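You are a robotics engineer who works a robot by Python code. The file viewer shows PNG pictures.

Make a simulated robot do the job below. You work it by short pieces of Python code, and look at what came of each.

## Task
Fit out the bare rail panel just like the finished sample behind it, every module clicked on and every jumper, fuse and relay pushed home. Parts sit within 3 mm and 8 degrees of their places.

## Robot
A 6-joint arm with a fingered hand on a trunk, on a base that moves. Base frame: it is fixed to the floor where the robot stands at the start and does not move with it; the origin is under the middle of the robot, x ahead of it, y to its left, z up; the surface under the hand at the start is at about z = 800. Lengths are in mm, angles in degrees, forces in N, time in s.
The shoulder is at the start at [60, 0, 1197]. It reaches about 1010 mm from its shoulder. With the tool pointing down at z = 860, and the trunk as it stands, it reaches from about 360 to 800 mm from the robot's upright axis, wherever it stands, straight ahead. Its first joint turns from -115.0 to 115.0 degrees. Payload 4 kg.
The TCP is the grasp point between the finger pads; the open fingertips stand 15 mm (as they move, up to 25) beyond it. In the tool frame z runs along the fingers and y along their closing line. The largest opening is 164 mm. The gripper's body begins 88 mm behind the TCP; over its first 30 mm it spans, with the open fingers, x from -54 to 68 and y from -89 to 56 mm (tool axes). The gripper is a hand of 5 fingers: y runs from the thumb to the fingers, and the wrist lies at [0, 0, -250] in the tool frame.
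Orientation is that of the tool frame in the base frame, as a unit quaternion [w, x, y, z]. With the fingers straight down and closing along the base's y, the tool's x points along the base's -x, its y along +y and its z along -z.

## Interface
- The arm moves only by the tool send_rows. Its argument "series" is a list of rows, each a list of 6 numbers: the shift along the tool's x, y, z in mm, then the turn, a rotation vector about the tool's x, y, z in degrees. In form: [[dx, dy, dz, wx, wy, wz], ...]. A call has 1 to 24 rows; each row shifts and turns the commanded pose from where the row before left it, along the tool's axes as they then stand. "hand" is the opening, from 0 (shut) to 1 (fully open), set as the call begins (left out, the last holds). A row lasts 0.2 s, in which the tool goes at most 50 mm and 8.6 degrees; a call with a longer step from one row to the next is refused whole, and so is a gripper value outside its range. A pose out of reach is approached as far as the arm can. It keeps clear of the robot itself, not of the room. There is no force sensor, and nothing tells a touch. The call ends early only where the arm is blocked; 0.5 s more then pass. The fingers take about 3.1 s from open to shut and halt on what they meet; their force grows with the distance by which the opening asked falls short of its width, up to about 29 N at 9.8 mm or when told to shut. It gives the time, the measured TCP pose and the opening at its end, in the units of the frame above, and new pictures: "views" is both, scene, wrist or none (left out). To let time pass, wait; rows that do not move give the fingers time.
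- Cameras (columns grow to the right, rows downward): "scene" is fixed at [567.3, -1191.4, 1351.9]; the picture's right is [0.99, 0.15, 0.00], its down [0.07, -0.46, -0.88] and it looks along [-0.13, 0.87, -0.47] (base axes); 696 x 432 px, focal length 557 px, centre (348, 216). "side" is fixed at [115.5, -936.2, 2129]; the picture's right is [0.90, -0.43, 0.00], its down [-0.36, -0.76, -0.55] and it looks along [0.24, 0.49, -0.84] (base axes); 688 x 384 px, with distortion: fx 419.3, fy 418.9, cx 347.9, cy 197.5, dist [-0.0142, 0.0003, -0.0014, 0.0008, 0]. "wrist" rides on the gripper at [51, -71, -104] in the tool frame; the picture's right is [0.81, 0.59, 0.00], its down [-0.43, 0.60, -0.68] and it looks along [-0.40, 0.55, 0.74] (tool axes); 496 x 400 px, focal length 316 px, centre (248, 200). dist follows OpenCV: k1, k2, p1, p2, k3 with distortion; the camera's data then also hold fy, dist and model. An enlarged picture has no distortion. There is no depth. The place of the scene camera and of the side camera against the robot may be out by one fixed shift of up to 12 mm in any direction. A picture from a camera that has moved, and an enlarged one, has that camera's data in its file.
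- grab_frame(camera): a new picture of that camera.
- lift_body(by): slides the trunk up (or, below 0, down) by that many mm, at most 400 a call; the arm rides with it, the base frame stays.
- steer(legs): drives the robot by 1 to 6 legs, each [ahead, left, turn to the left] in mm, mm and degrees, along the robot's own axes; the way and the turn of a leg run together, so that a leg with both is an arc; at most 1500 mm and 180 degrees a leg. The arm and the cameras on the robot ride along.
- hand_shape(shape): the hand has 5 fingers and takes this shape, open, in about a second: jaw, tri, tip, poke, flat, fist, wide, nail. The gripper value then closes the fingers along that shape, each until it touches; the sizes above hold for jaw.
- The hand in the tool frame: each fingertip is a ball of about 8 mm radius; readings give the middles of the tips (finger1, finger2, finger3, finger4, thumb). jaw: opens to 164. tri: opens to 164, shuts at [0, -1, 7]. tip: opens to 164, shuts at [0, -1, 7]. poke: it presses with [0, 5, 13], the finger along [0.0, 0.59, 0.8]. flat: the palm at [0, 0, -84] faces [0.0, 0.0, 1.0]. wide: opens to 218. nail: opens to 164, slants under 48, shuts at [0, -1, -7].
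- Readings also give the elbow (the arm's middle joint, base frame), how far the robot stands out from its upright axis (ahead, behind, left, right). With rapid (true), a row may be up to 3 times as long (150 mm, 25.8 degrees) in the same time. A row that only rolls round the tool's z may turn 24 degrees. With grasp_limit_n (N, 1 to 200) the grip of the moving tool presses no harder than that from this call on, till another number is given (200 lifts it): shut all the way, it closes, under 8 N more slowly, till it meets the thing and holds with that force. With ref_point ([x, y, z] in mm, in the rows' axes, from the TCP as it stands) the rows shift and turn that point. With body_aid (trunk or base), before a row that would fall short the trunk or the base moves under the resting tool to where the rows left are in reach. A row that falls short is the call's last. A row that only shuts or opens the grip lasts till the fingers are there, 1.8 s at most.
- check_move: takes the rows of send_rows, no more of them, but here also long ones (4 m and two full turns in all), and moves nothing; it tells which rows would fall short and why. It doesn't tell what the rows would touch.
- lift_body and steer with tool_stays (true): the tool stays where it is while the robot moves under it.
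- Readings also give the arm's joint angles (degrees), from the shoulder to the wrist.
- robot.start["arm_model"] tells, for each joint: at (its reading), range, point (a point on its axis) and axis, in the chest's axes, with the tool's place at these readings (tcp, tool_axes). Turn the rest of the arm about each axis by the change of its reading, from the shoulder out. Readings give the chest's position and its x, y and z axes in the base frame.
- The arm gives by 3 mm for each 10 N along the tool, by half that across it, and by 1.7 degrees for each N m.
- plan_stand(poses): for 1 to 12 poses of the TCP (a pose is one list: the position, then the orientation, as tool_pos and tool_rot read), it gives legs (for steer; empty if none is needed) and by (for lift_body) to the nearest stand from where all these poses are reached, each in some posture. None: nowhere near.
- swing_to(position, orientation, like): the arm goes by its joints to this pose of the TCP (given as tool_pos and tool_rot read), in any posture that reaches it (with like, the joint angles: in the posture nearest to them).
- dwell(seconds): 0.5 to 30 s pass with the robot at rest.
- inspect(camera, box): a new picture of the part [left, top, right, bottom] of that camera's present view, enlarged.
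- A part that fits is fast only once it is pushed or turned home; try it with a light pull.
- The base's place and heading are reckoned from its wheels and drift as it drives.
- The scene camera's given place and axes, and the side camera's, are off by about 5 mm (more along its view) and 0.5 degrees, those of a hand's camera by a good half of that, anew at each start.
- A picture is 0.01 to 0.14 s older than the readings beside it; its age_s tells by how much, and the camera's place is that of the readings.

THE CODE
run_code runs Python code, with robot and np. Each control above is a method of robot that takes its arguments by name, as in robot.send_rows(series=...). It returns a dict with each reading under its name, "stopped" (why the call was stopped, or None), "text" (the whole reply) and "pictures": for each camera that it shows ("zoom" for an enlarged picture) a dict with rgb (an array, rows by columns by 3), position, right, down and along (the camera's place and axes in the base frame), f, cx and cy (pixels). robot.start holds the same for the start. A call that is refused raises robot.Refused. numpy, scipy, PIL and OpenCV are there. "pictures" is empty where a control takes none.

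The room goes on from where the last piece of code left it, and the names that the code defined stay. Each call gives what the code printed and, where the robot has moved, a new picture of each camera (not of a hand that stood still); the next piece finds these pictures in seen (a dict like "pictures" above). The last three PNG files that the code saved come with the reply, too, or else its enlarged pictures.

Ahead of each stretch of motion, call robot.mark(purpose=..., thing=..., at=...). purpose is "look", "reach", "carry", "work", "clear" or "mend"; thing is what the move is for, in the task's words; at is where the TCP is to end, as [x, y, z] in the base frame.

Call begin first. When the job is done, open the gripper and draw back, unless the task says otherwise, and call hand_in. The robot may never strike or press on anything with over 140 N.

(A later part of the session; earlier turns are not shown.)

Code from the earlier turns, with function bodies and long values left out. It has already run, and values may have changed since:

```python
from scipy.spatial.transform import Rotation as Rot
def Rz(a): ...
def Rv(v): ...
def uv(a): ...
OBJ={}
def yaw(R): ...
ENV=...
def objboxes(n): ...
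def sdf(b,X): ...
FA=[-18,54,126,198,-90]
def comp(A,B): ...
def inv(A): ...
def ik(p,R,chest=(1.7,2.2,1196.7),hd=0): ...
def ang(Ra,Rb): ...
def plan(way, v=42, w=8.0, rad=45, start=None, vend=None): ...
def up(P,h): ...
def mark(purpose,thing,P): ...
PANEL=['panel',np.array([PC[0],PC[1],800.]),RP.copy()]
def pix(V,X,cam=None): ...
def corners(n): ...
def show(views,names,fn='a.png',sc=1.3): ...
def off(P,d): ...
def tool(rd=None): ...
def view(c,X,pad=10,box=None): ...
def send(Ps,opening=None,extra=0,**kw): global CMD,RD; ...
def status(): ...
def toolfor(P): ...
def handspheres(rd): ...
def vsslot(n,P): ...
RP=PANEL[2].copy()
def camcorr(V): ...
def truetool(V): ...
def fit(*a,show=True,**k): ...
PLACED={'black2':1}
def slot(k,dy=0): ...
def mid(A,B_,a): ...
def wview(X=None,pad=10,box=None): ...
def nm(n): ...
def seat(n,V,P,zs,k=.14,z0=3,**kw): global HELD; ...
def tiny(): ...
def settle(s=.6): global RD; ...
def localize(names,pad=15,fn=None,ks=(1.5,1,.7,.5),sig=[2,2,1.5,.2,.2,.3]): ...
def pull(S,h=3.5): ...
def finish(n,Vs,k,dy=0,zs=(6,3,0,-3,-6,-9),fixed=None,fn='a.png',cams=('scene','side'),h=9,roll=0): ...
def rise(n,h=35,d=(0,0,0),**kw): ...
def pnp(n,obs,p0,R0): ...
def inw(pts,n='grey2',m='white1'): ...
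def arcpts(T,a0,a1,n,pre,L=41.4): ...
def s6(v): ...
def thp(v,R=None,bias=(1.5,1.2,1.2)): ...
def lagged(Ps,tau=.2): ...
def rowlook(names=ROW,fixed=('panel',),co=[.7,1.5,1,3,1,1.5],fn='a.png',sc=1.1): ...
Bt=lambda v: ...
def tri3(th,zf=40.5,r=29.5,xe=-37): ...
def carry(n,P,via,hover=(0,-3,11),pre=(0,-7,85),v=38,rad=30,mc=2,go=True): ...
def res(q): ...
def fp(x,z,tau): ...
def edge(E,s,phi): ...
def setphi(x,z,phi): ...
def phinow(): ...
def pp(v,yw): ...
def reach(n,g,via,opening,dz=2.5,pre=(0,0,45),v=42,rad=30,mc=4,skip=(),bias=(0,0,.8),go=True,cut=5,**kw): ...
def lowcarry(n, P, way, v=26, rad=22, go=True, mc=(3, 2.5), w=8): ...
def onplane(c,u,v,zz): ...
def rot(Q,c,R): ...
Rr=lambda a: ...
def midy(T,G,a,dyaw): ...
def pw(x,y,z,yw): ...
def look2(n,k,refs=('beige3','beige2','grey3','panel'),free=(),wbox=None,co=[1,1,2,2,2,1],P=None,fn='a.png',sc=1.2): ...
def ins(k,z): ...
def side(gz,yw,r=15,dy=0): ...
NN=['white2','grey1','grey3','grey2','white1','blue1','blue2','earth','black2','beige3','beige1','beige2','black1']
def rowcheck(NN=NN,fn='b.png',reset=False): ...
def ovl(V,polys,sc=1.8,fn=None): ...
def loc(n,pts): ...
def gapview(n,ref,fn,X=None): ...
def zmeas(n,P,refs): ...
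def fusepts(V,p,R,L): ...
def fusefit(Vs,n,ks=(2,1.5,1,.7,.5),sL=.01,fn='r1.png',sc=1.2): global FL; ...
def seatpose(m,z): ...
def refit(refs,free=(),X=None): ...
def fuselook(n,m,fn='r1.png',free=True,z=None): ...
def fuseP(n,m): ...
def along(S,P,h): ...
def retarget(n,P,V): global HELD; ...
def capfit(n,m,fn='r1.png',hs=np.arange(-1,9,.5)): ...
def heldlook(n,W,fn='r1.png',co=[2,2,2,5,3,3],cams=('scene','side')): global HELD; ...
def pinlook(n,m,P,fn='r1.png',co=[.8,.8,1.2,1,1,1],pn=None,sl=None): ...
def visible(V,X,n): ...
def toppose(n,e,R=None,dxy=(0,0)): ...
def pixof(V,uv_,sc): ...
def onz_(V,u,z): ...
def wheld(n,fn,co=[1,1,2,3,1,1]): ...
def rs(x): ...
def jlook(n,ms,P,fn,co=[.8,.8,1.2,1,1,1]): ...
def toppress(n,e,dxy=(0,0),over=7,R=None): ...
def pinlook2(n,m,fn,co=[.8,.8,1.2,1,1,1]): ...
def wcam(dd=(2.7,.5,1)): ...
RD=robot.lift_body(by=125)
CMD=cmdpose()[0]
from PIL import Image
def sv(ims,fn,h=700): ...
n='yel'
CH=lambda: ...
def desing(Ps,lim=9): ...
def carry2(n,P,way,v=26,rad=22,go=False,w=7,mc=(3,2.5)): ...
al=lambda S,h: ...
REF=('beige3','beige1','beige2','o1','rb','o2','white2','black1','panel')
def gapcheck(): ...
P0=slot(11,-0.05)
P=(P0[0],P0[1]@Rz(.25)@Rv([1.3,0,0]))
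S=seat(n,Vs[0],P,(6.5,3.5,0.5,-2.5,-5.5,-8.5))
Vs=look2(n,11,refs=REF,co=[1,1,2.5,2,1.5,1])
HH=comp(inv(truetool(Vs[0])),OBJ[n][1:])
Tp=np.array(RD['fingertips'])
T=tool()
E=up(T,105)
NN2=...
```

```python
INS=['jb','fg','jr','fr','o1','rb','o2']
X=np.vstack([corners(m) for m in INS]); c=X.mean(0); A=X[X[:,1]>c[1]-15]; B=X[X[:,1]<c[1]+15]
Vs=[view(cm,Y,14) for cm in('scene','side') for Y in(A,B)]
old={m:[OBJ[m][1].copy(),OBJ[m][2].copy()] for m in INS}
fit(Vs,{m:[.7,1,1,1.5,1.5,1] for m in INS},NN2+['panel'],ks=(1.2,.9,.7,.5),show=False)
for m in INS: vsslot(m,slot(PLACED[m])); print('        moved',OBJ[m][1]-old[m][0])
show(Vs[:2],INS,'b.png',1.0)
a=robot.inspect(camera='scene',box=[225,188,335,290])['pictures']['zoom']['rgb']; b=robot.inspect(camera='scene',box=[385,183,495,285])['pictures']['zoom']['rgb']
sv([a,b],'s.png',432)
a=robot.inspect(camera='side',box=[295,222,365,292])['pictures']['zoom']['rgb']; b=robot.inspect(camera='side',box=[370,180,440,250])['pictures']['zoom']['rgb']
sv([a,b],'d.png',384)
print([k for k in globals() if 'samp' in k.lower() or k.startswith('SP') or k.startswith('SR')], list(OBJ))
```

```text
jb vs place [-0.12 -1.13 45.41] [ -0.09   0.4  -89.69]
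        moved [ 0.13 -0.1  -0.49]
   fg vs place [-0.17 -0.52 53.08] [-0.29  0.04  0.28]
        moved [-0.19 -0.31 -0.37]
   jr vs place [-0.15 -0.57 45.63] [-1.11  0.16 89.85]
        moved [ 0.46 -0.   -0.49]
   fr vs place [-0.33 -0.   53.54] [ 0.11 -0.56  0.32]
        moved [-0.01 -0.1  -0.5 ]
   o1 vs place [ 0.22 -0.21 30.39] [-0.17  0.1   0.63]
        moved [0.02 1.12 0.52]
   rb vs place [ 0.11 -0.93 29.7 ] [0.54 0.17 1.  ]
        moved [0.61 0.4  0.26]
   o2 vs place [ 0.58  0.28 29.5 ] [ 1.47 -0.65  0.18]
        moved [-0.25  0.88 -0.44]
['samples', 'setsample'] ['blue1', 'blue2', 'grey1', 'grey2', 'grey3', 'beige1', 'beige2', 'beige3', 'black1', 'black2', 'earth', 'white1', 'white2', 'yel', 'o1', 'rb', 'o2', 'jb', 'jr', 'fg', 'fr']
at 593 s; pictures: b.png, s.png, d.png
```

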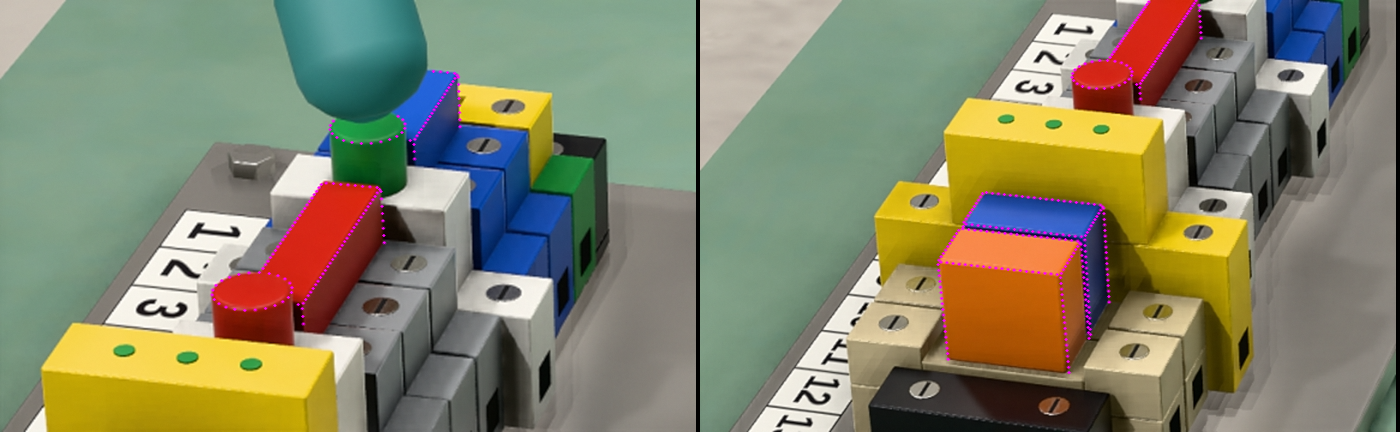

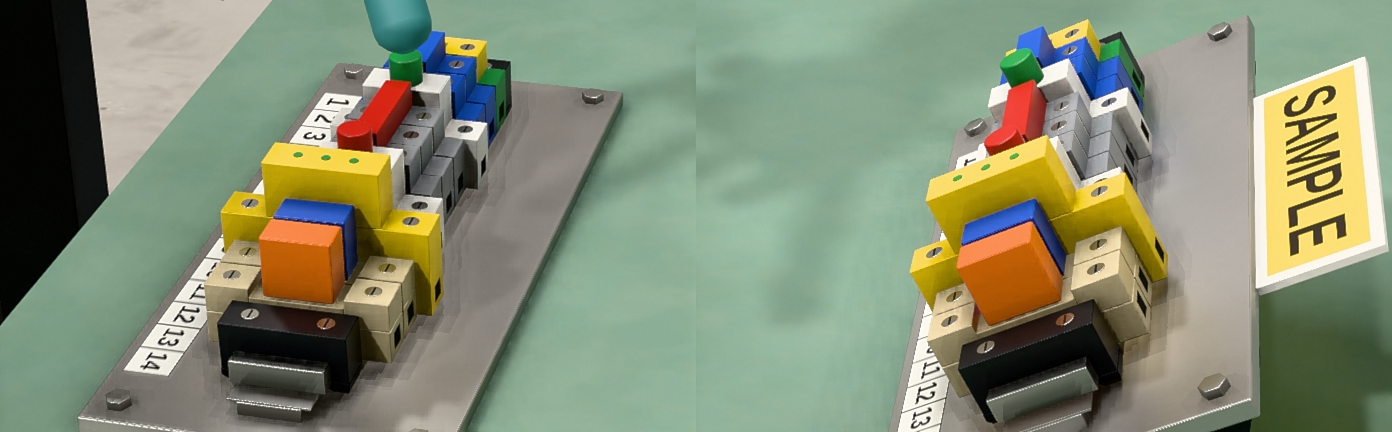

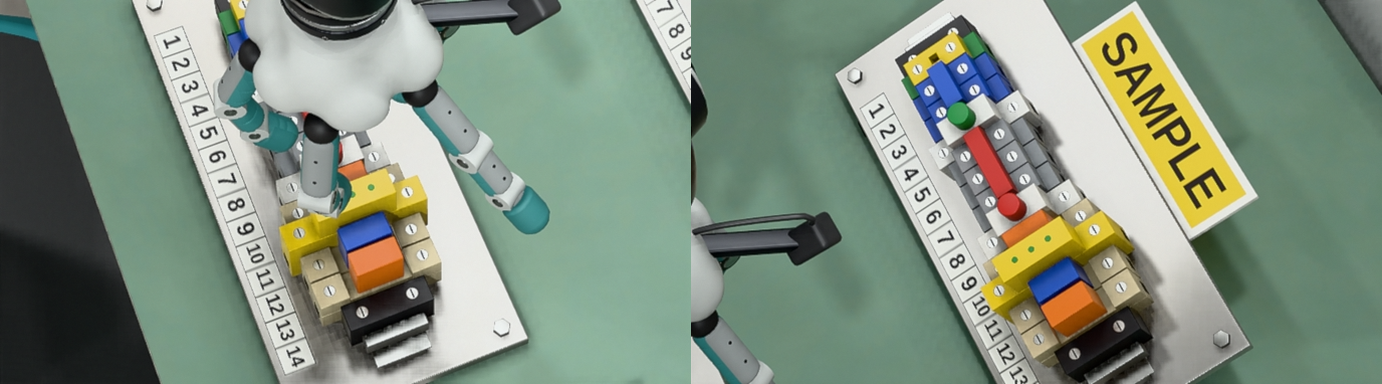

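```python
import copy,io,contextlib
OBJ_mine=copy.deepcopy(OBJ); PANEL_mine=copy.deepcopy(PANEL); ENV_mine=dict(ENV)
try:
    c,Rs,hs=ENV['spanel']; p0=c-Rs[:,2]*4
    rel={m:comp(inv((PANEL[1],PANEL[2])),OBJ[m][1:]) for m in OBJ}
    PANEL[1]=p0.copy(); PANEL[2]=Rs.copy()
    for m in OBJ: OBJ[m][1:]=comp((PANEL[1],PANEL[2]),rel[m])
    for k in ('spanel','smods','sstand'): ENV.pop(k)
    X=np.vstack([corners(m) for m in OBJ]); c=X.mean(0); A=X[X[:,1]>c[1]-15]; B=X[X[:,1]<c[1]+15]
    Vs=[view(cm,Y,14) for cm in('scene','side') for Y in(A,B)]
    fit(Vs,{m:[1,1,1,1,1,1] for m in OBJ},['panel'],ks=(1.5,1.2,.9,.7,.5),show=False)
    for m in sorted(OBJ,key=lambda m:(m in INS,PLACED[m])):
        p,R=comp(inv((PANEL[1],PANEL[2])),OBJ[m][1:]); print('%-7s sample - mine'%m,p-rel[m][0],Rot.from_matrix(rel[m][1].T@R).as_euler('xyz',degrees=True))
    show(Vs[:2],list(OBJ),'b.png',1.0); show(Vs[2:],list(OBJ),'c.png',1.0)
finally:
    for m in OBJ: OBJ[m][1:]=OBJ_mine[m][1:]
    PANEL[1],PANEL[2]=PANEL_mine[1],PANEL_mine[2]; ENV.update(ENV_mine)
```

```text
Traceback (most recent call last):
  File "code35", line 18, in fit
    if show!='r': return _fit(*a,show=show,**k)
                         ~~~~^^^^^^^^^^^^^^^^^^
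  File "code15", line 153, in fit
    _,p,R=getobj(n); X=p+P@R.T; m=visible(V,X,n)&(((X-V['cam'][0])@V['cam'][1][2])>20)
                                  ~~~~~~~^^^^^^^
  File "code249", line 12, in visible
    return _vis(V,X,n)
  File "code26", line 14, in visible
    for k in ['spanel','smods','sign','sstand']: m&=~rayhit(o,X,*ENV[k])
                                                                 ~~~^^^
KeyError: 'spanel'
at 593 s; pictures: 1882_zoom.png, 1883_zoom.png, 1884_zoom.png
```

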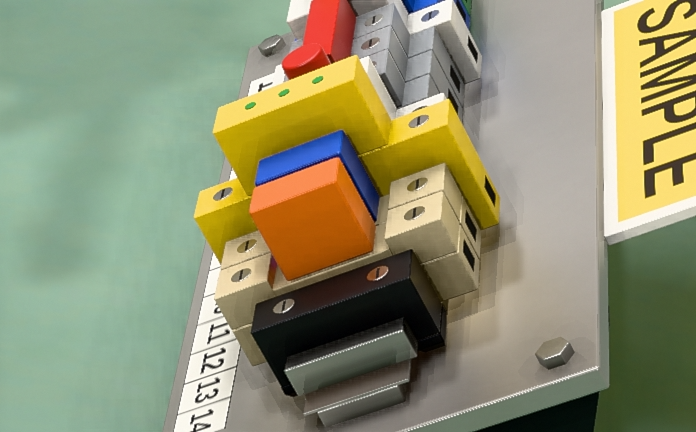

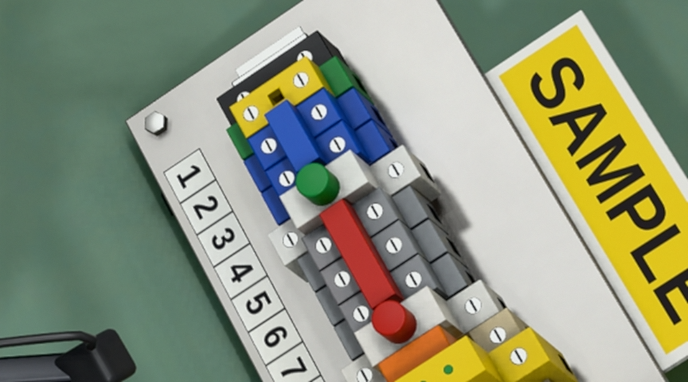

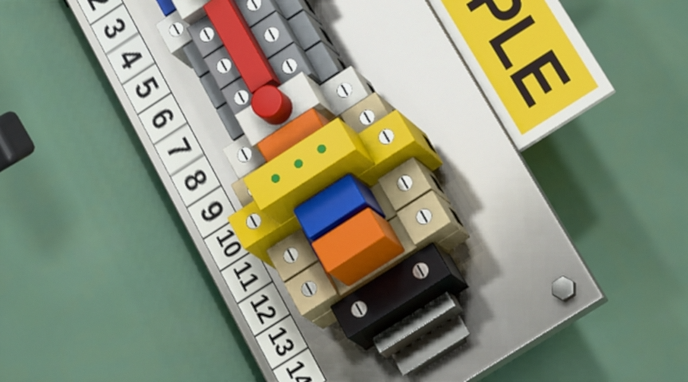

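```python
try:
    c,Rs,hs=ENV['spanel']; p0=c-Rs[:,2]*4
    rel={m:comp(inv((PANEL[1],PANEL[2])),OBJ[m][1:]) for m in OBJ}
    PANEL[1]=p0.copy(); PANEL[2]=Rs.copy()
    for m in OBJ: OBJ[m][1:]=comp((PANEL[1],PANEL[2]),rel[m])
    for k in ('spanel','smods','sstand'): ENV[k]=(np.array([0,0,-5000.]),)+tuple(ENV[k][1:])
    X=np.vstack([corners(m) for m in OBJ]); c=X.mean(0); A=X[X[:,1]>c[1]-15]; B=X[X[:,1]<c[1]+15]
    Vs=[view(cm,Y,14) for cm in('scene','side') for Y in(A,B)]
    fit(Vs,{m:[1,1,1,1,1,1] for m in OBJ},['panel'],ks=(1.5,1.2,.9,.7,.5),show=False)
    for m in sorted(OBJ,key=lambda m:(m in INS,PLACED[m])):
        p,R=comp(inv((PANEL[1],PANEL[2])),OBJ[m][1:]); print('%-7s sample - mine'%m,p-rel[m][0],Rot.from_matrix(rel[m][1].T@R).as_euler('xyz',degrees=True))
    show(Vs[:2],list(OBJ),'b.png',1.0); show(Vs[2:],list(OBJ),'c.png',1.0)
finally:
    for m in OBJ: OBJ[m][1:]=[a.copy() for a in OBJ_mine[m][1:]]
    PANEL[1],PANEL[2]=PANEL_mine[1],PANEL_mine[2]; ENV.update(ENV_mine)
```

```text
black2  sample - mine [0.61 1.58 1.29] [-0.09 -0.15 -0.24]
earth   sample - mine [0.62 1.54 1.06] [0.66 0.15 0.03]
blue2   sample - mine [0.43 1.35 1.04] [-0.17  0.3   0.08]
blue1   sample - mine [0.68 1.36 0.98] [-0.15 -0.13  0.21]
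white1  sample - mine [0.75 0.98 1.09] [ 0.11 -0.21 -0.18]
grey2   sample - mine [0.41 0.74 0.82] [ 0.25  0.32 -0.35]
grey3   sample - mine [0.51 0.36 0.97] [-0.64  0.33  0.49]
grey1   sample - mine [0.66 0.33 1.03] [-0.41  0.32 -1.37]
white2  sample - mine [0.74 0.41 0.9 ] [ 0.04 -0.02 -0.61]
beige3  sample - mine [0.83 1.43 0.49] [-0.09 -0.09  0.04]
yel     sample - mine [0.54 0.24 0.83] [-0.71  0.14 -0.37]
beige1  sample - mine [0.59 1.15 0.98] [-0.05  0.19 -0.25]
beige2  sample - mine [0.66 0.48 0.99] [-0.34  0.15  1.  ]
black1  sample - mine [0.74 1.18 0.89] [0.07 0.13 0.07]
jb      sample - mine [0.63 1.21 1.19] [-0.12 -0.24 -0.12]
fg      sample - mine [0.49 0.96 1.11] [-0.06  0.01 -0.  ]
jr      sample - mine [0.89 1.18 0.87] [-0.33  0.1   0.12]
fr      sample - mine [0.92 0.53 0.77] [-0.1  -0.07  0.  ]
o1      sample - mine [0.15 0.76 0.3 ] [-0.18  0.62 -0.11]
rb      sample - mine [0.72 0.16 1.52] [ 2.29 -0.05 -1.13]
o2      sample - mine [-0.28  1.54  0.74] [ 0.84  0.64 -0.1 ]
at 593 s; pictures: b.png, c.png
```

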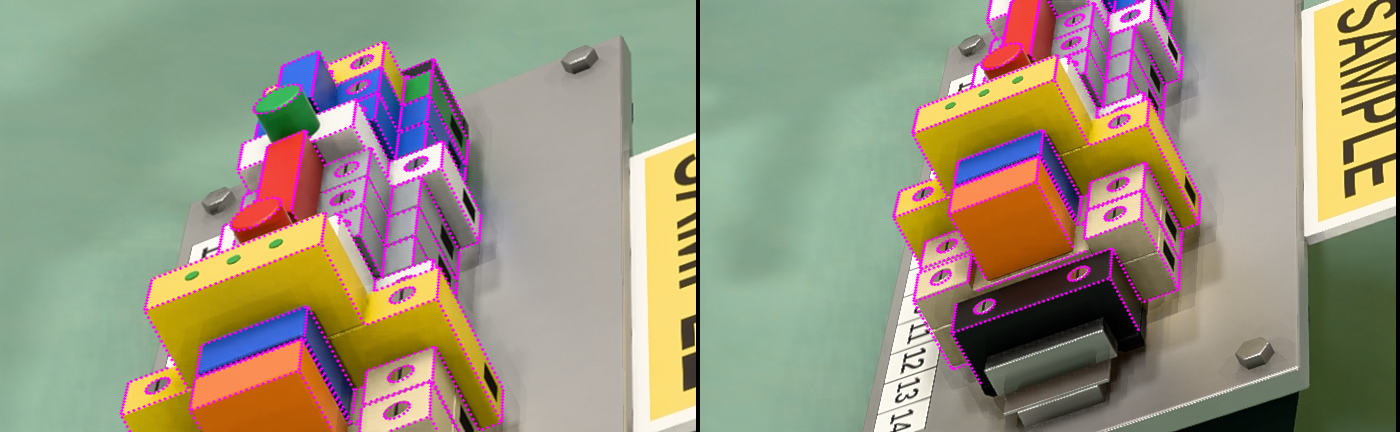

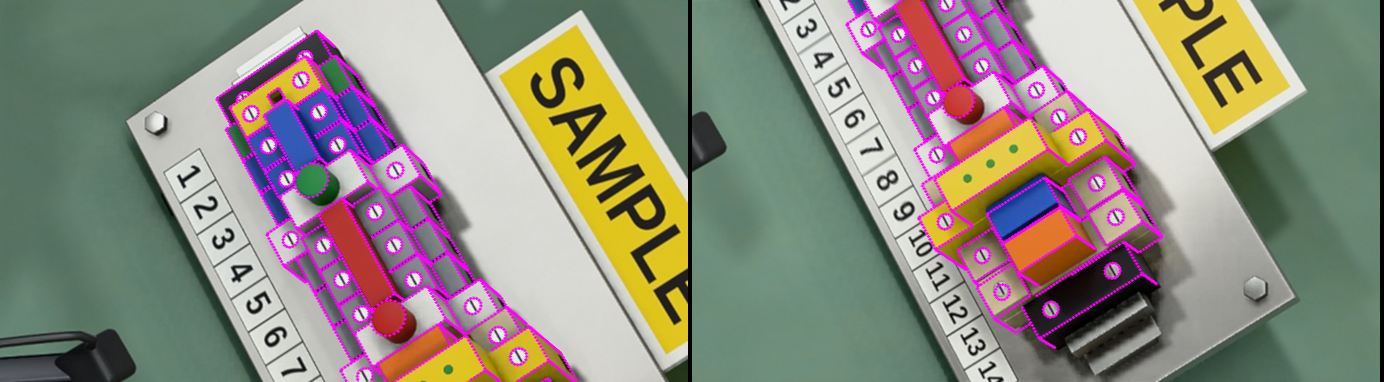

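```python
p5=slot(5)[0]+RP@[30,0,39]
mark('mend','check that modules 1 to 5 are still clicked on',(p5,tool()[1]))
RD=robot.hand_shape(shape='poke'); RD['cmd']=CMD; status(); print(np.array(RD['fingertips']))
a=robot.inspect(camera='scene',box=[215,70,355,210])['pictures']['zoom']['rgb']; b=robot.inspect(camera='side',box=[290,200,380,290])['pictures']['zoom']['rgb']
sv([a,b],'s.png',400)
```

```text
t 594.7 cmd [ 323.16 -390.64  987.36] meas-cmd [-1.66  1.74  0.44] [ 0.14  0.09 -0.18] w 0.2 tips r [25.08 25.66  5.53] z [-27.7 -30.2   3.7] q [61, 34, 121, 1, 25, 102] trunk 1320.4
[[ 25.   -7.8 -30. ]
 [ 15.   20.1 -27.7]
 [-15.3  20.6 -30.2]
 [-24.2  -8.3 -30. ]
 [ -0.6   5.5   3.7]]
at 595 s; pictures: scene, wrist, side, s.png
```

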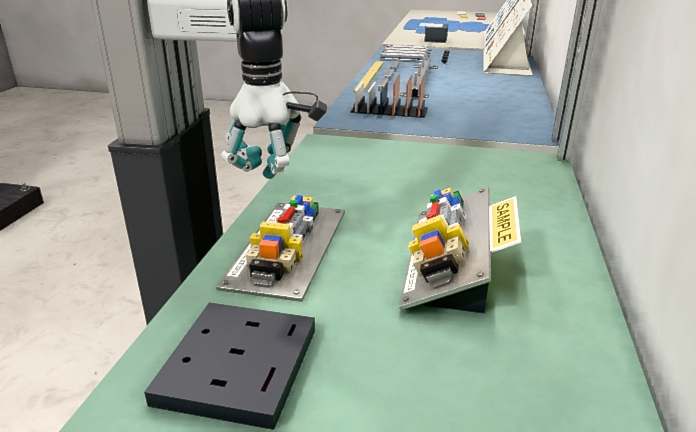

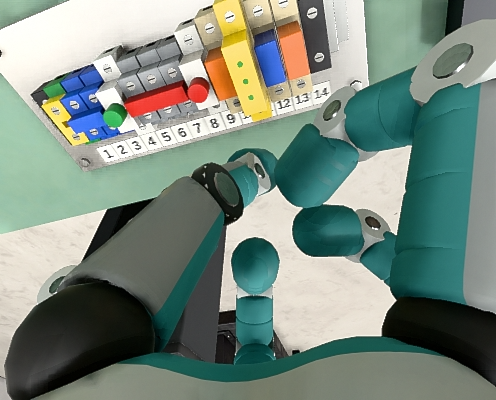

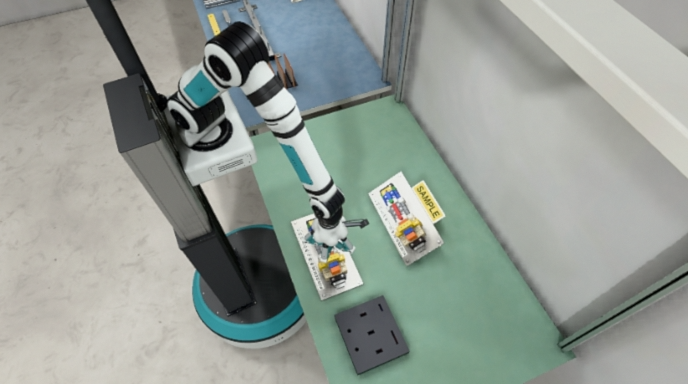

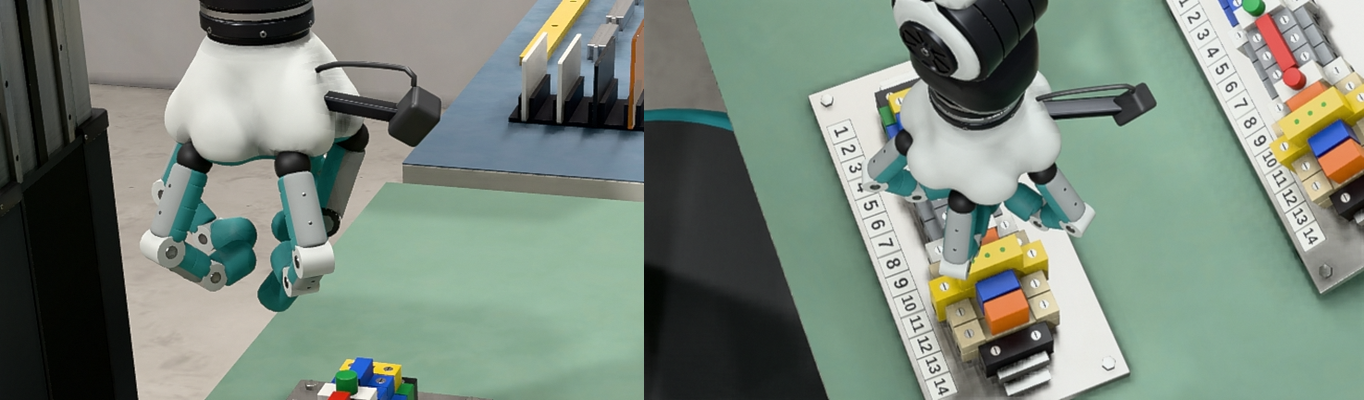

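```python
from PIL import ImageDraw
def pokepts(Kf=(70,-40),Df=(41,-20),Kt=(35,-34),Dt=(7,-12)):
    Tp=np.array(RD['fingertips']); P=[];Rr=[];Lb=[]
    def seg(a,b,r0,r1,l,n=6):
        for s in np.linspace(0,1,n): P.append(np.array(a)*(1-s)+np.array(b)*s);Rr.append(r0*(1-s)+r1*s);Lb.append(l)
    for i,a in enumerate(FA):
        u=uv(a); f=lambda rr,z:u*rr+[0,0,z]; nm_='f%d'%(i+1) if i<4 else 'th'; K,D=(Kf,Df) if i<4 else (Kt,Dt)
        seg(f(42,-88),f(*K),11,11,nm_+'p'); seg(f(*K),f(*D),11,9.5,nm_+'m'); seg(f(*D),Tp[i],9.5,9.5,nm_+'t',4)
    for a in FA: seg(uv(a)*34+[0,0,-104],uv(a)*10+[0,0,-160],23,25,'palm',4)
    seg([0,0,-160],[0,0,-260],40,55,'wrist'); seg([55,-77,-112],[55,-77,-112],20,20,'cam',1)
    return np.array(P),np.array(Rr),Lb
def ovhand(PP,e=(1,1.5,1)):
    p,R=tool(); X=p+e+PP[0]@R.T; ims=[]
    for c in ('scene','side','wrist'):
        V=view(c,X[:80],12) if c!='wrist' else view(c,box=[0,0,496,400]); im=Image.fromarray(V['rgb']); d=ImageDraw.Draw(im); Y=X if c!='wrist' else X-e; u=pix(V,Y); z=(Y-V['cam'][0])@V['cam'][1][2]
        for k in range(80):
            if k%16 in (5,11,15):
                r=PP[1][k]*V['f']/z[k]; d.ellipse([u[k,0]-r,u[k,1]-r,u[k,0]+r,u[k,1]+r],outline=(255,0,255) if k<64 else (255,255,0))
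        ims.append(np.array(im))
    sv(ims[:2],'s.png',420); sv(ims[2:],'w.png',600)
PP=pokepts(); ovhand(PP)
```

```text
Traceback (most recent call last):
  File "code325", line 21, in <module>
    PP=pokepts(); ovhand(PP)
                  ~~~~~~^^^^
  File "code325", line 15, in ovhand
    V=view(c,X[:80],12) if c!='wrist' else view(c,box=[0,0,496,400]); im=Image.fromarray(V['rgb']); d=ImageDraw.Draw(im); Y=X if c!='wrist' else X-e; u=pix(V,Y); z=(Y-V['cam'][0])@V['cam'][1][2]
                                           ~~~~^^^^^^^^^^^^^^^^^^^^^
TypeError: view() missing 1 required positional argument: 'X'
at 595 s; pictures: 1893_zoom.png, 1894_zoom.png
```

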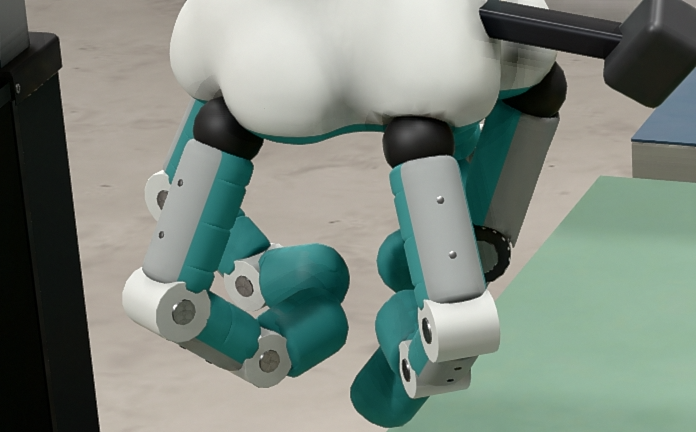

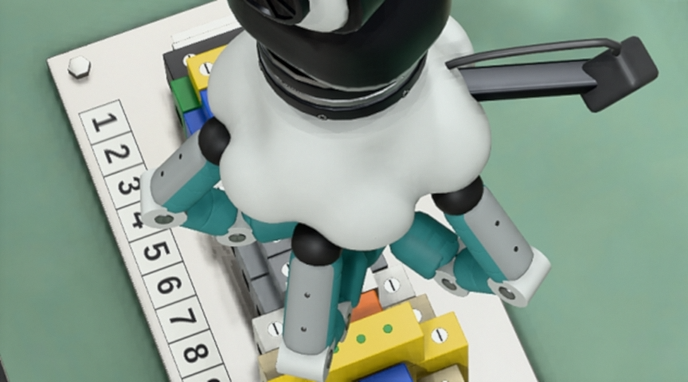

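```python
def ovhand(PP,e=(1,1.5,1)):
    p,R=tool(); X=p+e+PP[0]@R.T; ims=[]
    for c in ('scene','side','wrist'):
        V=view(c,X[:80],18) if c!='wrist' else view(c,None,box=[0,0,496,400]); im=Image.fromarray(V['rgb']); d=ImageDraw.Draw(im); Y=X if c!='wrist' else X-e; u=pix(V,Y); z=(Y-V['cam'][0])@V['cam'][1][2]
        for k in range(80):
            if k%16 in (5,11,15):
                r=abs(PP[1][k]*V['f']/z[k]); d.ellipse([u[k,0]-r,u[k,1]-r,u[k,0]+r,u[k,1]+r],outline=(255,0,255) if k<64 else (255,255,0))
        ims.append(np.array(im))
    sv(ims[:2],'s.png',420); sv(ims[2:],'w.png',600)
PP=pokepts(); ovhand(PP)
```

```text
at 595 s; pictures: s.png, w.png
```

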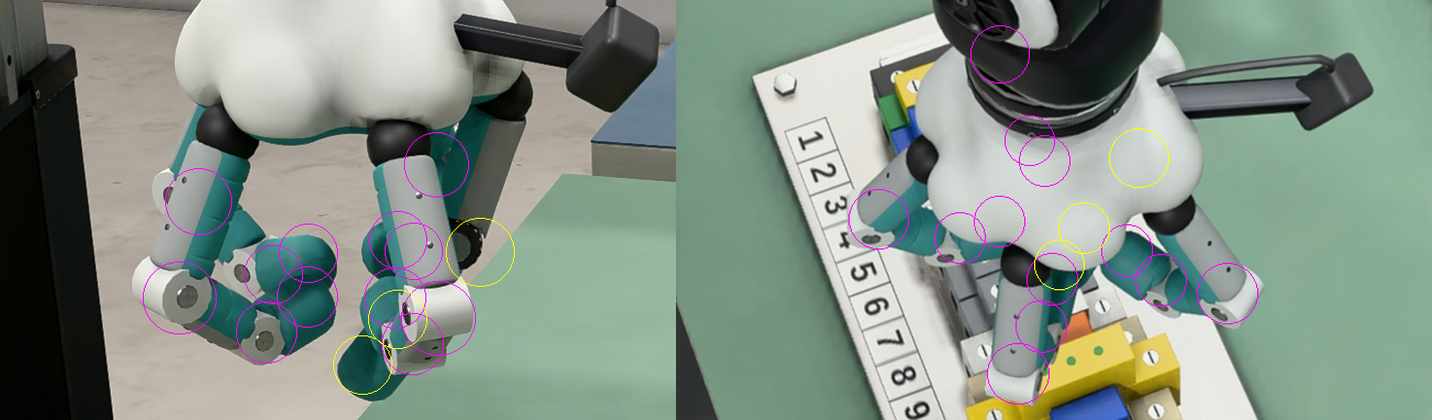

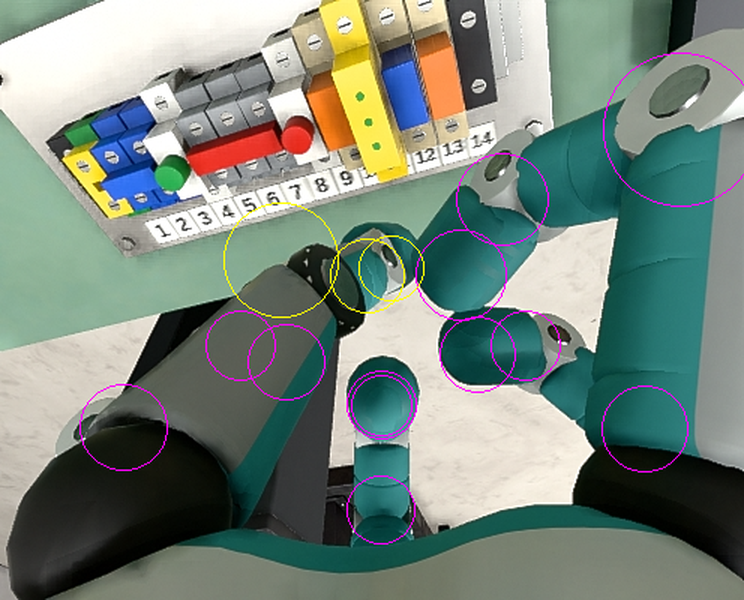

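```python
PP=pokepts(Kf=(72,-40),Df=(44,-20),Kt=(26,-35),Dt=(9,-10)); PP[1][:]=np.where(np.array([l[-1]=='t' and l!='wrist' for l in PP[2]]),10,PP[1])
tipT=np.array(RD['fingertips'])[4]
BX=[(k,b) for k,b in ENV.items()]+[(k,b) for k in OBJ for b in objboxes(k)]
def pclear(p,R,notip=True,n=3):
    X=p+PP[0]@R.T; m=np.array([not(notip and l=='tht') for l in PP[2]]); out=[]
    for k,b in BX:
        d=(sdf(b,X)-PP[1])[m]; i=d.argmin(); out.append((round(float(d[i]),1),k,np.array(PP[2])[m][i].item()))
    return sorted(out)[:n]
SP={'white1':(5,30.5,0,32),'blue1':(4,31,-1.2,31.9),'blue2':(3,31,-1,31.9),'earth':(2,31,-.8,31.9),'black2':(1,25,1,28)}
def spot(m,s=1): k,x,y,z=SP[m]; return slot(k)[0]+RP@[s*x,y,z+10]
Rc=tool()[1]; R0=Rz(yaw(Rc)-yaw(RP@np.diag([1,-1,-1.])))@RP@np.diag([1,-1,-1.]); print(ang(Rc,R0))
res=[]
for s in (1,-1):
  for dy in range(-150,151,30):
    for tl in (0,15,25,32):
      for az in (range(0,360,45) if tl else [0]):
        R=Rv(tl*np.array([np.cos(np.radians(az)),np.sin(np.radians(az)),0]))@Rz(dy)@R0
        cs=[pclear(spot(m,s)-R@tipT,R,n=1)[0] for m in ('white1','blue2','black2')]; c=min(cs)
        if c[0]>3:
            q=ik(spot('blue2',s)-R@tipT,R,CH()); d=R@[0,.6,.8]
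            res.append((round(ang(Rc,R)),s,dy,tl,az,c,q[1],[int(a) for a in q[0]],np.round(d,2)))
for r in sorted(res,key=lambda r:r[0])[:45]: print(r)
```

```text
0.8633643259957774
(26, 1, 0, 25, 90, (4.9, 'fg', 'f3t'), 0.0, [32, 59, 111, -24, 34, 156], array([-0.86, -0.16, -0.48]))
(33, 1, 0, 32, 90, (7.8, 'fg', 'f3t'), 0.0, [30, 62, 105, -23, 43, 156], array([-0.92, -0.16, -0.37]))
(39, 1, -30, 25, 90, (5.5, 'fg', 'f2t'), 34.2, [36, 59, 109, -16, 36, 172], array([-0.86,  0.16, -0.48]))
(39, 1, 30, 25, 90, (3.9, 'fg', 'f3t'), 0.0, [32, 59, 111, -24, 34, 126], array([-0.72, -0.42, -0.55]))
(43, -1, 30, 32, 270, (3.2, 'white1', 'thm'), 0.0, [74, 60, 139, 129, 41, -74], array([ 0.06, -0.42, -0.9 ]))
(44, 1, -30, 32, 90, (8.9, 'fg', 'f2t'), 43.4, [34, 62, 103, -16, 45, 172], array([-0.92,  0.16, -0.37]))
(44, 1, 30, 32, 90, (7.0, 'fg', 'f3t'), 0.0, [30, 62, 106, -23, 43, 126], array([-0.78, -0.42, -0.45]))
(64, -1, 60, 25, 270, (3.7, 'jb', 'f2t'), 0.0, [68, 57, 140, 137, 35, -104], array([ 0.2 , -0.58, -0.79]))
(65, 1, -60, 25, 90, (4.3, 'fg', 'f2t'), 0.0, [32, 59, 111, -24, 34, -145], array([-0.72,  0.42, -0.55]))
(65, 1, 60, 25, 90, (3.2, 'fg', 'f3t'), 0.0, [31, 58, 112, -24, 34, 96], array([-0.48, -0.58, -0.66]))
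(67, 1, 60, 32, 90, (7.2, 'fg', 'f3t'), 0.0, [30, 62, 106, -23, 43, 97], array([-0.56, -0.58, -0.6 ]))
(67, -1, 60, 32, 270, (6.8, 'jb', 'f2t'), 0.0, [75, 60, 139, 129, 41, -104], array([ 0.29, -0.58, -0.76]))
(68, 1, -60, 32, 90, (7.3, 'fg', 'f2t'), 0.0, [31, 62, 105, -23, 43, -144], array([-0.78,  0.42, -0.45]))
(68, -1, 60, 32, 225, (3.1, 'blue1', 'thm'), 0.0, [51, 66, 146, -4, -63, 56], array([ 0.11, -0.85, -0.52]))
(93, 1, 90, 25, 90, (6.4, 'fg', 'f4t'), 0.0, [32, 58, 113, -24, 33, 66], array([-0.2 , -0.58, -0.79]))
(93, -1, 90, 25, 270, (3.5, 'fg', 'f2t'), 0.0, [69, 57, 140, 137, 35, -134], array([ 0.48, -0.58, -0.66]))
(94, 1, 90, 32, 90, (7.8, 'blue1', 'thm'), 0.0, [30, 62, 107, -23, 42, 67], array([-0.29, -0.58, -0.76]))
(94, -1, 90, 32, 270, (6.4, 'fg', 'f2t'), 0.0, [75, 61, 139, 129, 41, -135], array([ 0.56, -0.58, -0.6 ]))
(95, 1, -90, 32, 90, (6.8, 'earth', 'thm'), 0.0, [31, 62, 106, -24, 43, -114], array([-0.56,  0.58, -0.6 ]))
(122, -1, -120, 32, 270, (5.1, 'fg', 'f4t'), 159.7, [57, 46, 128, 43, 13, -172], array([ 0.56,  0.58, -0.6 ]))
(122, -1, 120, 25, 270, (4.3, 'fg', 'f2t'), 0.0, [69, 58, 140, 136, 35, -164], array([ 0.72, -0.42, -0.55]))
(123, -1, 120, 32, 270, (7.3, 'fg', 'f2t'), 0.0, [76, 61, 139, 129, 41, -165], array([ 0.78, -0.42, -0.45]))
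(151, -1, -150, 25, 270, (4.0, 'fg', 'f3t'), 103.8, [64, 49, 128, 65, 18, -172], array([ 0.72,  0.42, -0.55]))
(151, -1, -150, 32, 225, (3.5, 'fg', 'f3t'), 0.0, [55, 65, 146, -6, -63, -96], array([ 0.72,  0.12, -0.68]))
(151, -1, -150, 32, 270, (7.0, 'fg', 'f3t'), 128.0, [67, 50, 126, 62, 23, -172], array([ 0.78,  0.42, -0.45]))
(151, -1, 150, 32, 270, (5.6, 'jb', 'f3t'), 44.1, [76, 57, 134, 108, 33, -172], array([ 0.92, -0.16, -0.37]))
at 595 s; pictures: none, as the robot has not moved
```

```python
Rk=Rv(30*RP[:,1])@Rz(15)@R0
def pk(m,h=0,d=(0,0,0)): return spot(m)+RP@np.array(d,float)+[0,0,h]-Rk@tipT,Rk
for m in SP: print(m,pclear(*pk(m)),pclear(*pk(m,-3)),pclear(*pk(m),notip=False,n=3))
T=tool(); e=np.array([1.5,1,.8]); H1=off(pk('white1',8,(2,0,0)),-e); H0=off(pk('white1',42,(10,0,0)),-e)
Ps=plan([((T[0]+H0[0])/2+[12,0,14],mid(T,H0,.6)),H0,H1],v=30,rad=22,w=6)
print([pclear(*off(Q,e),notip=False,n=1)[0][0] for Q in lagged(Ps)]); qs=[ik(*Q,CH()) for Q in Ps]; print([tuple(int(a) for a in q[0]) for q in qs],max(q[1] for q in qs))
assert min(pclear(*off(Q,e),notip=False,n=1)[0][0] for Q in lagged(Ps))>3 and max(q[1] for q in qs)<1
mark('mend','check that module 5 is still clicked on',pk('white1')); send(Ps); settle(.5)
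FAR=['black2','earth','blue2','blue1','white1']
_hs=handspheres
```

```text
white1 [(6.0, 'fg', 'f3t'), (11.5, 'white1', 'thm'), (14.3, 'jb', 'f3t')] [(3.1, 'fg', 'f3t'), (9.3, 'white1', 'thm'), (11.4, 'jb', 'f3t')] [(0.5, 'white1', 'tht'), (2.6, 'white1', 'tht'), (3.4, 'blue1', 'tht')]
blue1 [(11.4, 'fg', 'f3t'), (13.7, 'jb', 'f3t'), (14.7, 'white1', 'f2t')] [(9.3, 'fg', 'f3t'), (10.7, 'jb', 'f3t'), (13.2, 'grey2', 'f2t')] [(0.6, 'blue1', 'tht'), (1.2, 'blue1', 'tht'), (3.4, 'white1', 'tht')]
blue2 [(11.2, 'white1', 'f2t'), (13.8, 'jb', 'f3t'), (16.0, 'blue2', 'thm')] [(9.3, 'white1', 'f2t'), (10.9, 'jb', 'f3t'), (13.9, 'grey2', 'f2t')] [(0.5, 'blue2', 'tht'), (1.2, 'blue2', 'tht'), (4.4, 'blue1', 'tht')]
earth [(12.1, 'white1', 'f2t'), (16.1, 'blue1', 'f2t'), (16.1, 'earth', 'thm')] [(10.3, 'white1', 'f2t'), (13.6, 'blue1', 'f2t'), (14.4, 'earth', 'thm')] [(0.6, 'earth', 'tht'), (1.3, 'earth', 'tht'), (4.2, 'blue2', 'tht')]
black2 [(9.7, 'blue2', 'f2t'), (11.7, 'blue1', 'f2t'), (12.5, 'earth', 'f2t')] [(7.0, 'blue2', 'f2t'), (9.3, 'blue1', 'f2t'), (10.2, 'earth', 'f2t')] [(0.8, 'black2', 'tht'), (2.2, 'earth', 'tht'), (2.7, 'earth', 'tht')]
[93.6, 93.2, 92.2, 90.6, 88.3, 85.3, 82.1, 79.0, 76.4, 73.9, 71.2, 65.9, 60.9, 57.0, 50.1, 40.5, 31.8, 25.0, 18.7, 12.4, 8.0, 5.9, 5.1, 4.9, 4.7, 4.7, 4.6]
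[(61, 35, 121, 2, 25, 103), (59, 35, 120, -2, 26, 107), (56, 37, 119, -7, 28, 113), (52, 39, 117, -12, 32, 119), (48, 42, 115, -16, 36, 124), (44, 45, 113, -18, 39, 128), (40, 49, 110, -20, 42, 131), (37, 53, 108, -21, 44, 133), (35, 57, 106, -22, 45, 134), (35, 60, 104, -22, 44, 135), (35, 61, 104, -23, 43, 135)] 0.0
10 rows; t 597.1 cmd [ 366.83 -274.48  859.35] meas-cmd [-0.63  2.38 -2.25] [-0.03  0.06 -0.11] w 0.2 tips r [26.96 26.3   0.36] z [-32.6 -31.6   5.6] q [35, 61, 104, -22, 42, 135] trunk 1320.6
at 598 s; pictures: scene, wrist, side
```

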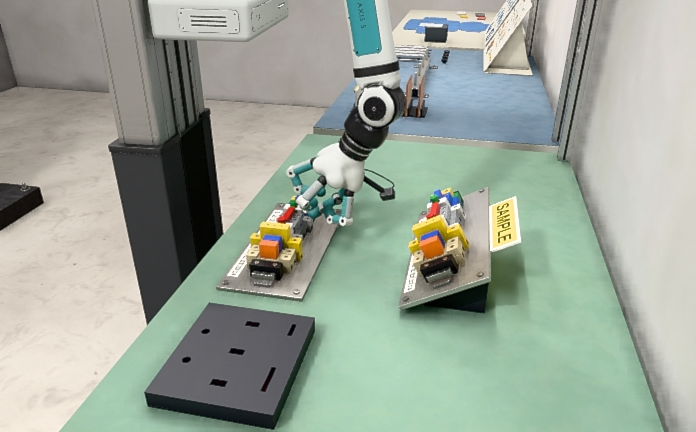

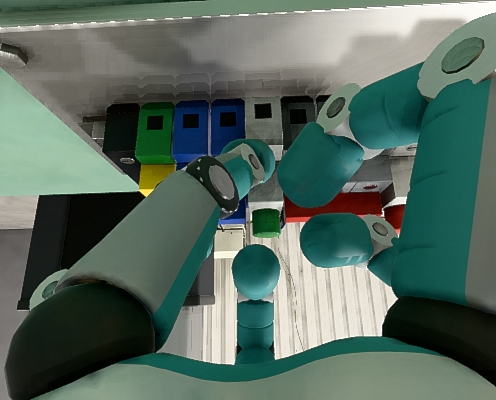

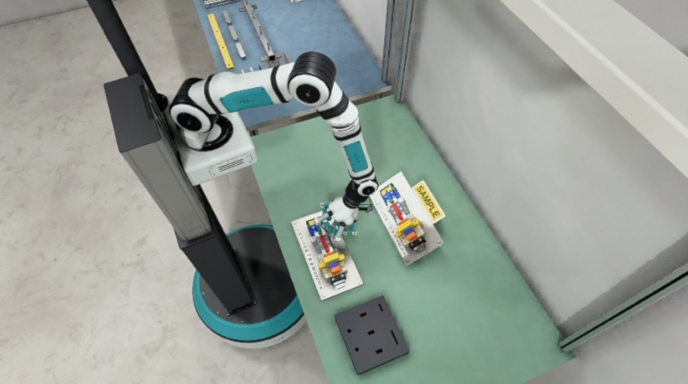

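```python
def handspheres(rd):
    p,R=tool(rd); return p+PP[0][:-1]@R.T,PP[1][:-1]+1
def upd():
    global PP,tipT
    r=PP[1].copy(); PP=pokepts(Kf=(72,-40),Df=(44,-21),Kt=(28,-35),Dt=(12,-9)); PP[1][:]=r; tipT=np.array(RD['fingertips'])[4]
upd(); print(np.array(RD['fingertips']))
REF2=FAR+['grey2','grey3','panel']
def plook(free=(),fn='a.png'):
    X=np.vstack([corners(m) for m in FAR]); W=wview(box=[60,60,400,300]); Sc=view('scene',X,25)
    d=np.array(RD['tool_pos'])-CMD[0]+[2,0,1]-camcorr(W)[:3]; W['cam']=(W['cam'][0]+d,W['cam'][1])
    fit([W],{},[r for r in REF2 if r not in free],camsig=[2,2,2,.15,.15,.15],ks=(2.5,2,1.2,.7,.5),show='r')
    Tt=truetool(W); tp=Tt[0]+Tt[1]@np.array(RD['fingertips'])[4]; print('  true-cmd',camcorr(W),'tip in slot-5 frame',RP.T@(tp-slot(5)[0]))
    if fn: show([W,Sc],FAR,fn,1.15)
    return W,Sc,tp
W,Sc,tp=plook(); Tt=truetool(W); print(pclear(*Tt,notip=False))
```

```text
[[ 25.7  -8.2 -31.4]
 [ 16.   21.7 -32.6]
 [-16.1  20.8 -31.6]
 [-26.5  -7.9 -31.5]
 [ -0.2   0.3   5.6]]
 resid [(wrist, black2, 73, 0.18), (wrist, earth, 104, 0.2), (wrist, blue2, 79, 0.17), (wrist, blue1, 42, 0.1), (wrist, white1, 124, 0.18), (wrist, grey2, 42, 0.22), (wrist, grey3, 35, 0.5), (wrist, panel, 34, 0.05)]
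  true-cmd [ 1.69  2.56 -1.78 -0.23 -0.08 -0.07] tip in slot-5 frame [35.61  4.08 43.49]
[(2.0, 'white1', 'tht'), (4.4, 'blue1', 'tht'), (6.3, 'blue1', 'tht')]
at 598 s; pictures: a.png
```

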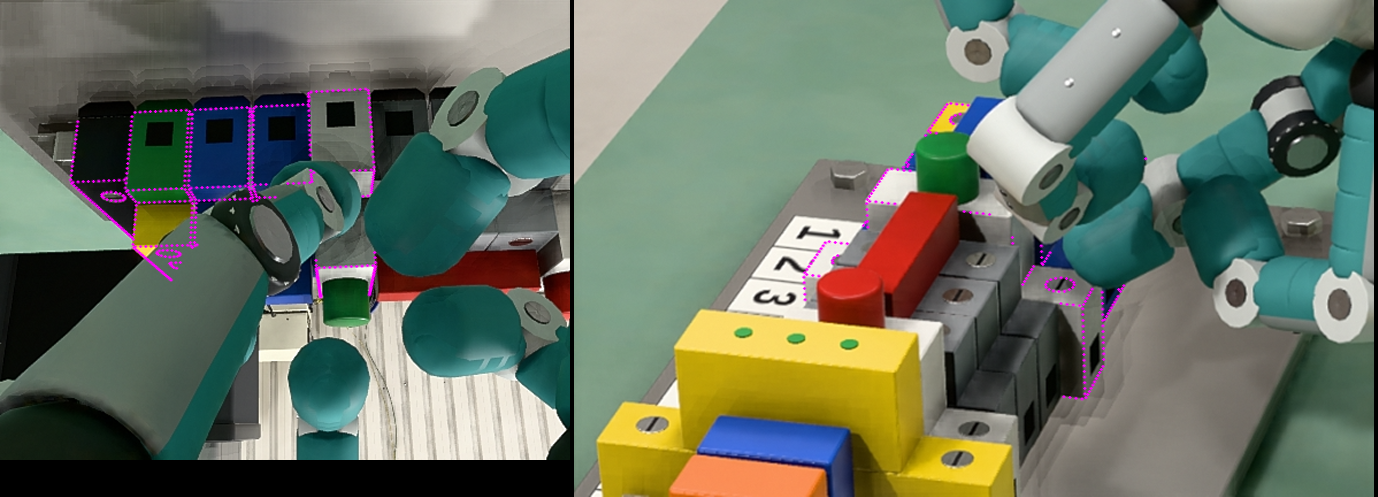

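```python
tipF=np.array([-.2,.3,5.6]); tipL=np.array([-.6,5.5,3.7]); e=camcorr(W)[:3]
def pk2(m,h,tp,d=(0,0,0)): return spot(m)+RP@np.array(d,float)+[0,0,h]-Rk@tp-e,Rk
OBJ0={m:[a.copy() for a in OBJ[m][1:]] for m in FAR}
def ptest(m):
    for k in FAR: OBJ[k][1:]=[a.copy() for a in OBJ0[k]]
    W,Sc,tp=plook(free=(m,),fn=None); fit([W,Sc],{m:[2,1,2,1,5,1]},[r for r in REF2 if r!=m],camsig=[.5,.5,.5,.05,.05,.05],ks=(2.5,2,1.2,.7,.5),show=False); vsslot(m,slot(PLACED[m])); status(); print('  tip',np.array(RD['fingertips'])[4])
    show([W,Sc],FAR,'a.png',1.15); return W
m='white1'; A=pk2(m,2,tipF); B=pk2(m,-4,tipL,(.5,0,0)); print(A[0],B[0],tool()[0],pclear(*off(B,e)))
mark('mend','check that module 5 is still clicked on',B)
send([tool(),A,((A[0]*.55+B[0]*.45),Rk),((A[0]*.2+B[0]*.8),Rk),B]); settle(.5); W=ptest(m)
```

```text
[ 361.49 -278.26  859.85] [ 365.14 -275.95  849.93] [ 366.83 -274.48  859.35] [(3.1, 'fg', 'f3t'), (9.1, 'white1', 'thm'), (11.4, 'jb', 'f3t')]
4 rows; t 598.9 cmd [ 365.14 -275.95  849.93] meas-cmd [0.16 1.45 1.57] [-0.14  0.14 -0.14] w 0.2 tips r [26.96 26.3   4.75] z [-32.6 -31.6   4.2] q [35, 62, 103, -23, 42, 135] trunk 1320.3
 resid [(wrist, black2, 72, 0.18), (wrist, earth, 118, 0.27), (wrist, blue2, 71, 0.14), (wrist, blue1, 29, 0.15), (wrist, grey2, 47, 0.36), (wrist, grey3, 35, 0.39), (wrist, panel, 31, 0.11)]
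  true-cmd [ 2.01  1.63  3.1  -0.15  0.01 -0.07] tip in slot-5 frame [32.34 -0.41 41.63]
   white1 vs place [-0.18 -0.26 -0.5 ] [ 0.27  0.01 -0.28]
t 599.4 cmd [ 365.14 -275.95  849.93] meas-cmd [-0.04  1.25  1.97] [-0.14  0.14 -0.14] w 0.2 tips r [26.96 26.3   4.  ] z [-32.6 -31.6   4.3] q [35, 62, 103, -23, 42, 135] trunk 1320.3
  tip [-0.2  4.   4.3]
at 599 s; pictures: scene, wrist, side, a.png
```

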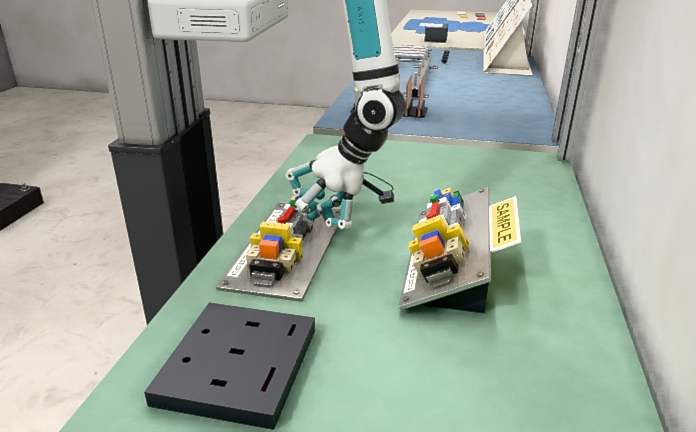

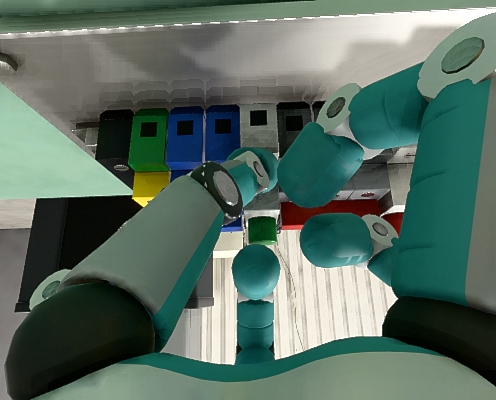

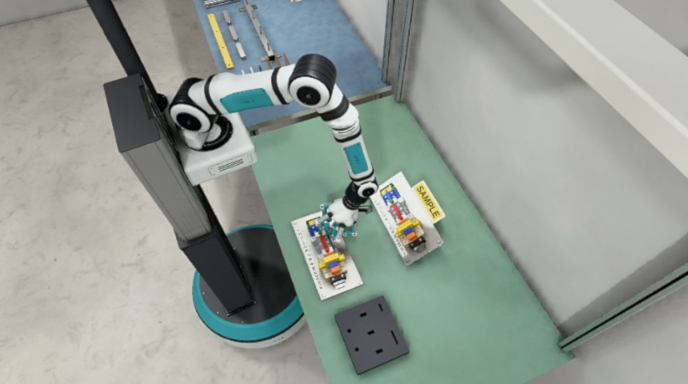

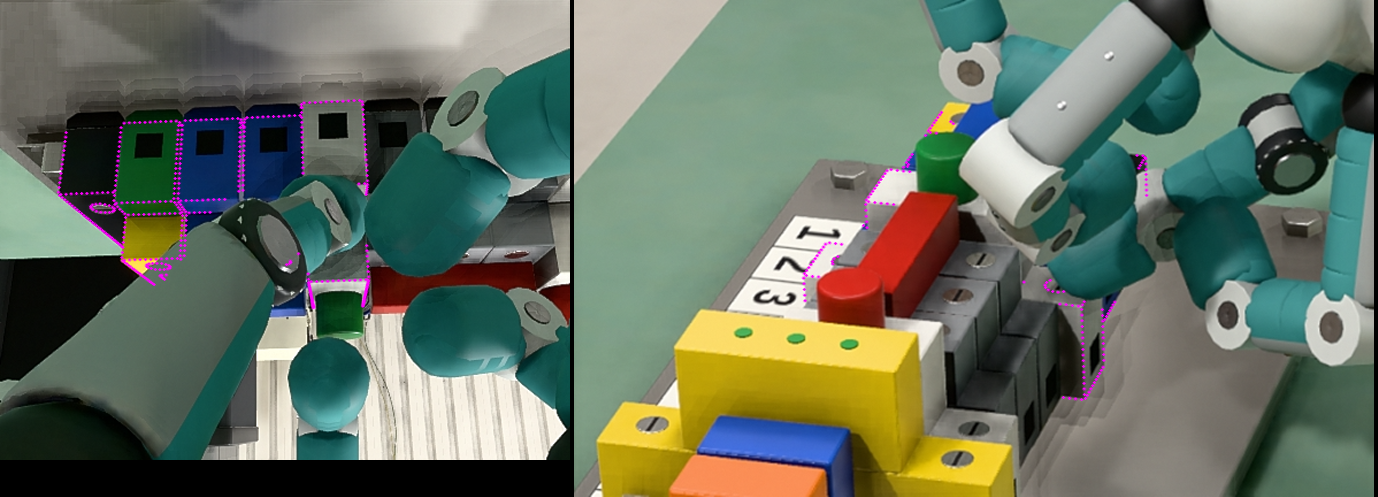

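```python
def pnext(m,dx=0):
    A=pk2(m,2,tipF,(dx,0,0)); B=pk2(m,-3.5,tipL,(-1.2+dx,0,0)); T=tool(); U=up(T,11.5); U2=pk2(m,3.5,tipF,(2+dx,0,0))
    mark('mend','check that module %d is still clicked on'%PLACED[m],B)
    send([T,up(T,6),off(U,(U2[0]-U[0])*.15),off(U,(U2[0]-U[0])*.7),U2]); tp=np.array(RD['fingertips'])[4]; print('  free tip',tp)
    A=pk2(m,1.8,tp,(dx,0,0)); print(pclear(*off(B,e+[0,0,3])))
    send([tool(),A,((A[0]*.55+B[0]*.45),Rk),((A[0]*.2+B[0]*.8),Rk),B]); settle(.5); return ptest(m)
W=pnext('blue1')
```

```text
4 rows; t 600.6 cmd [ 365.01 -261.64  861.25] meas-cmd [-0.61  1.34 -0.45] [-0.32  0.09 -0.19] w 0.2 tips r [26.96 26.3   1.39] z [-32.6 -31.6   6.8] q [34, 60, 106, -22, 41, 136] trunk 1320.7
  free tip [ 0.5 -1.3  6.8]
[(11.6, 'fg', 'f3t'), (14.0, 'jb', 'f3t'), (14.5, 'white1', 'f2t')]
4 rows; t 601.9 cmd [ 364.96 -259.11  850.33] meas-cmd [1.44 0.91 2.37] [-0.07  0.08 -0.26] w 0.2 tips r [26.96 26.3   4.23] z [-32.6 -31.6   4.4] q [33, 61, 105, -22, 41, 137] trunk 1320.7
 resid [(wrist, black2, 69, 0.16), (wrist, earth, 73, 0.17), (wrist, blue2, 47, 0.12), (wrist, white1, 90, 0.18), (wrist, grey2, 28, 0.35), (wrist, grey3, 73, 0.18), (wrist, panel, 53, 0.07)]
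  true-cmd [ 2.68  2.12  3.08 -0.26 -0.01 -0.02] tip in slot-5 frame [33.15 17.35 41.57]
   blue1 vs place [-0.34 -1.03 -1.04] [ 0.15 -0.58 -0.49]
t 602.4 cmd [ 364.96 -259.11  850.33] meas-cmd [-0.26  0.21  1.57] [-0.14  0.14 -0.14] w 0.2 tips r [26.96 26.3   2.61] z [-32.6 -31.6   4. ] q [33, 61, 105, -22, 41, 137] trunk 1320.8
  tip [0.2 2.6 4. ]
at 602 s; pictures: scene, wrist, side, a.png
```

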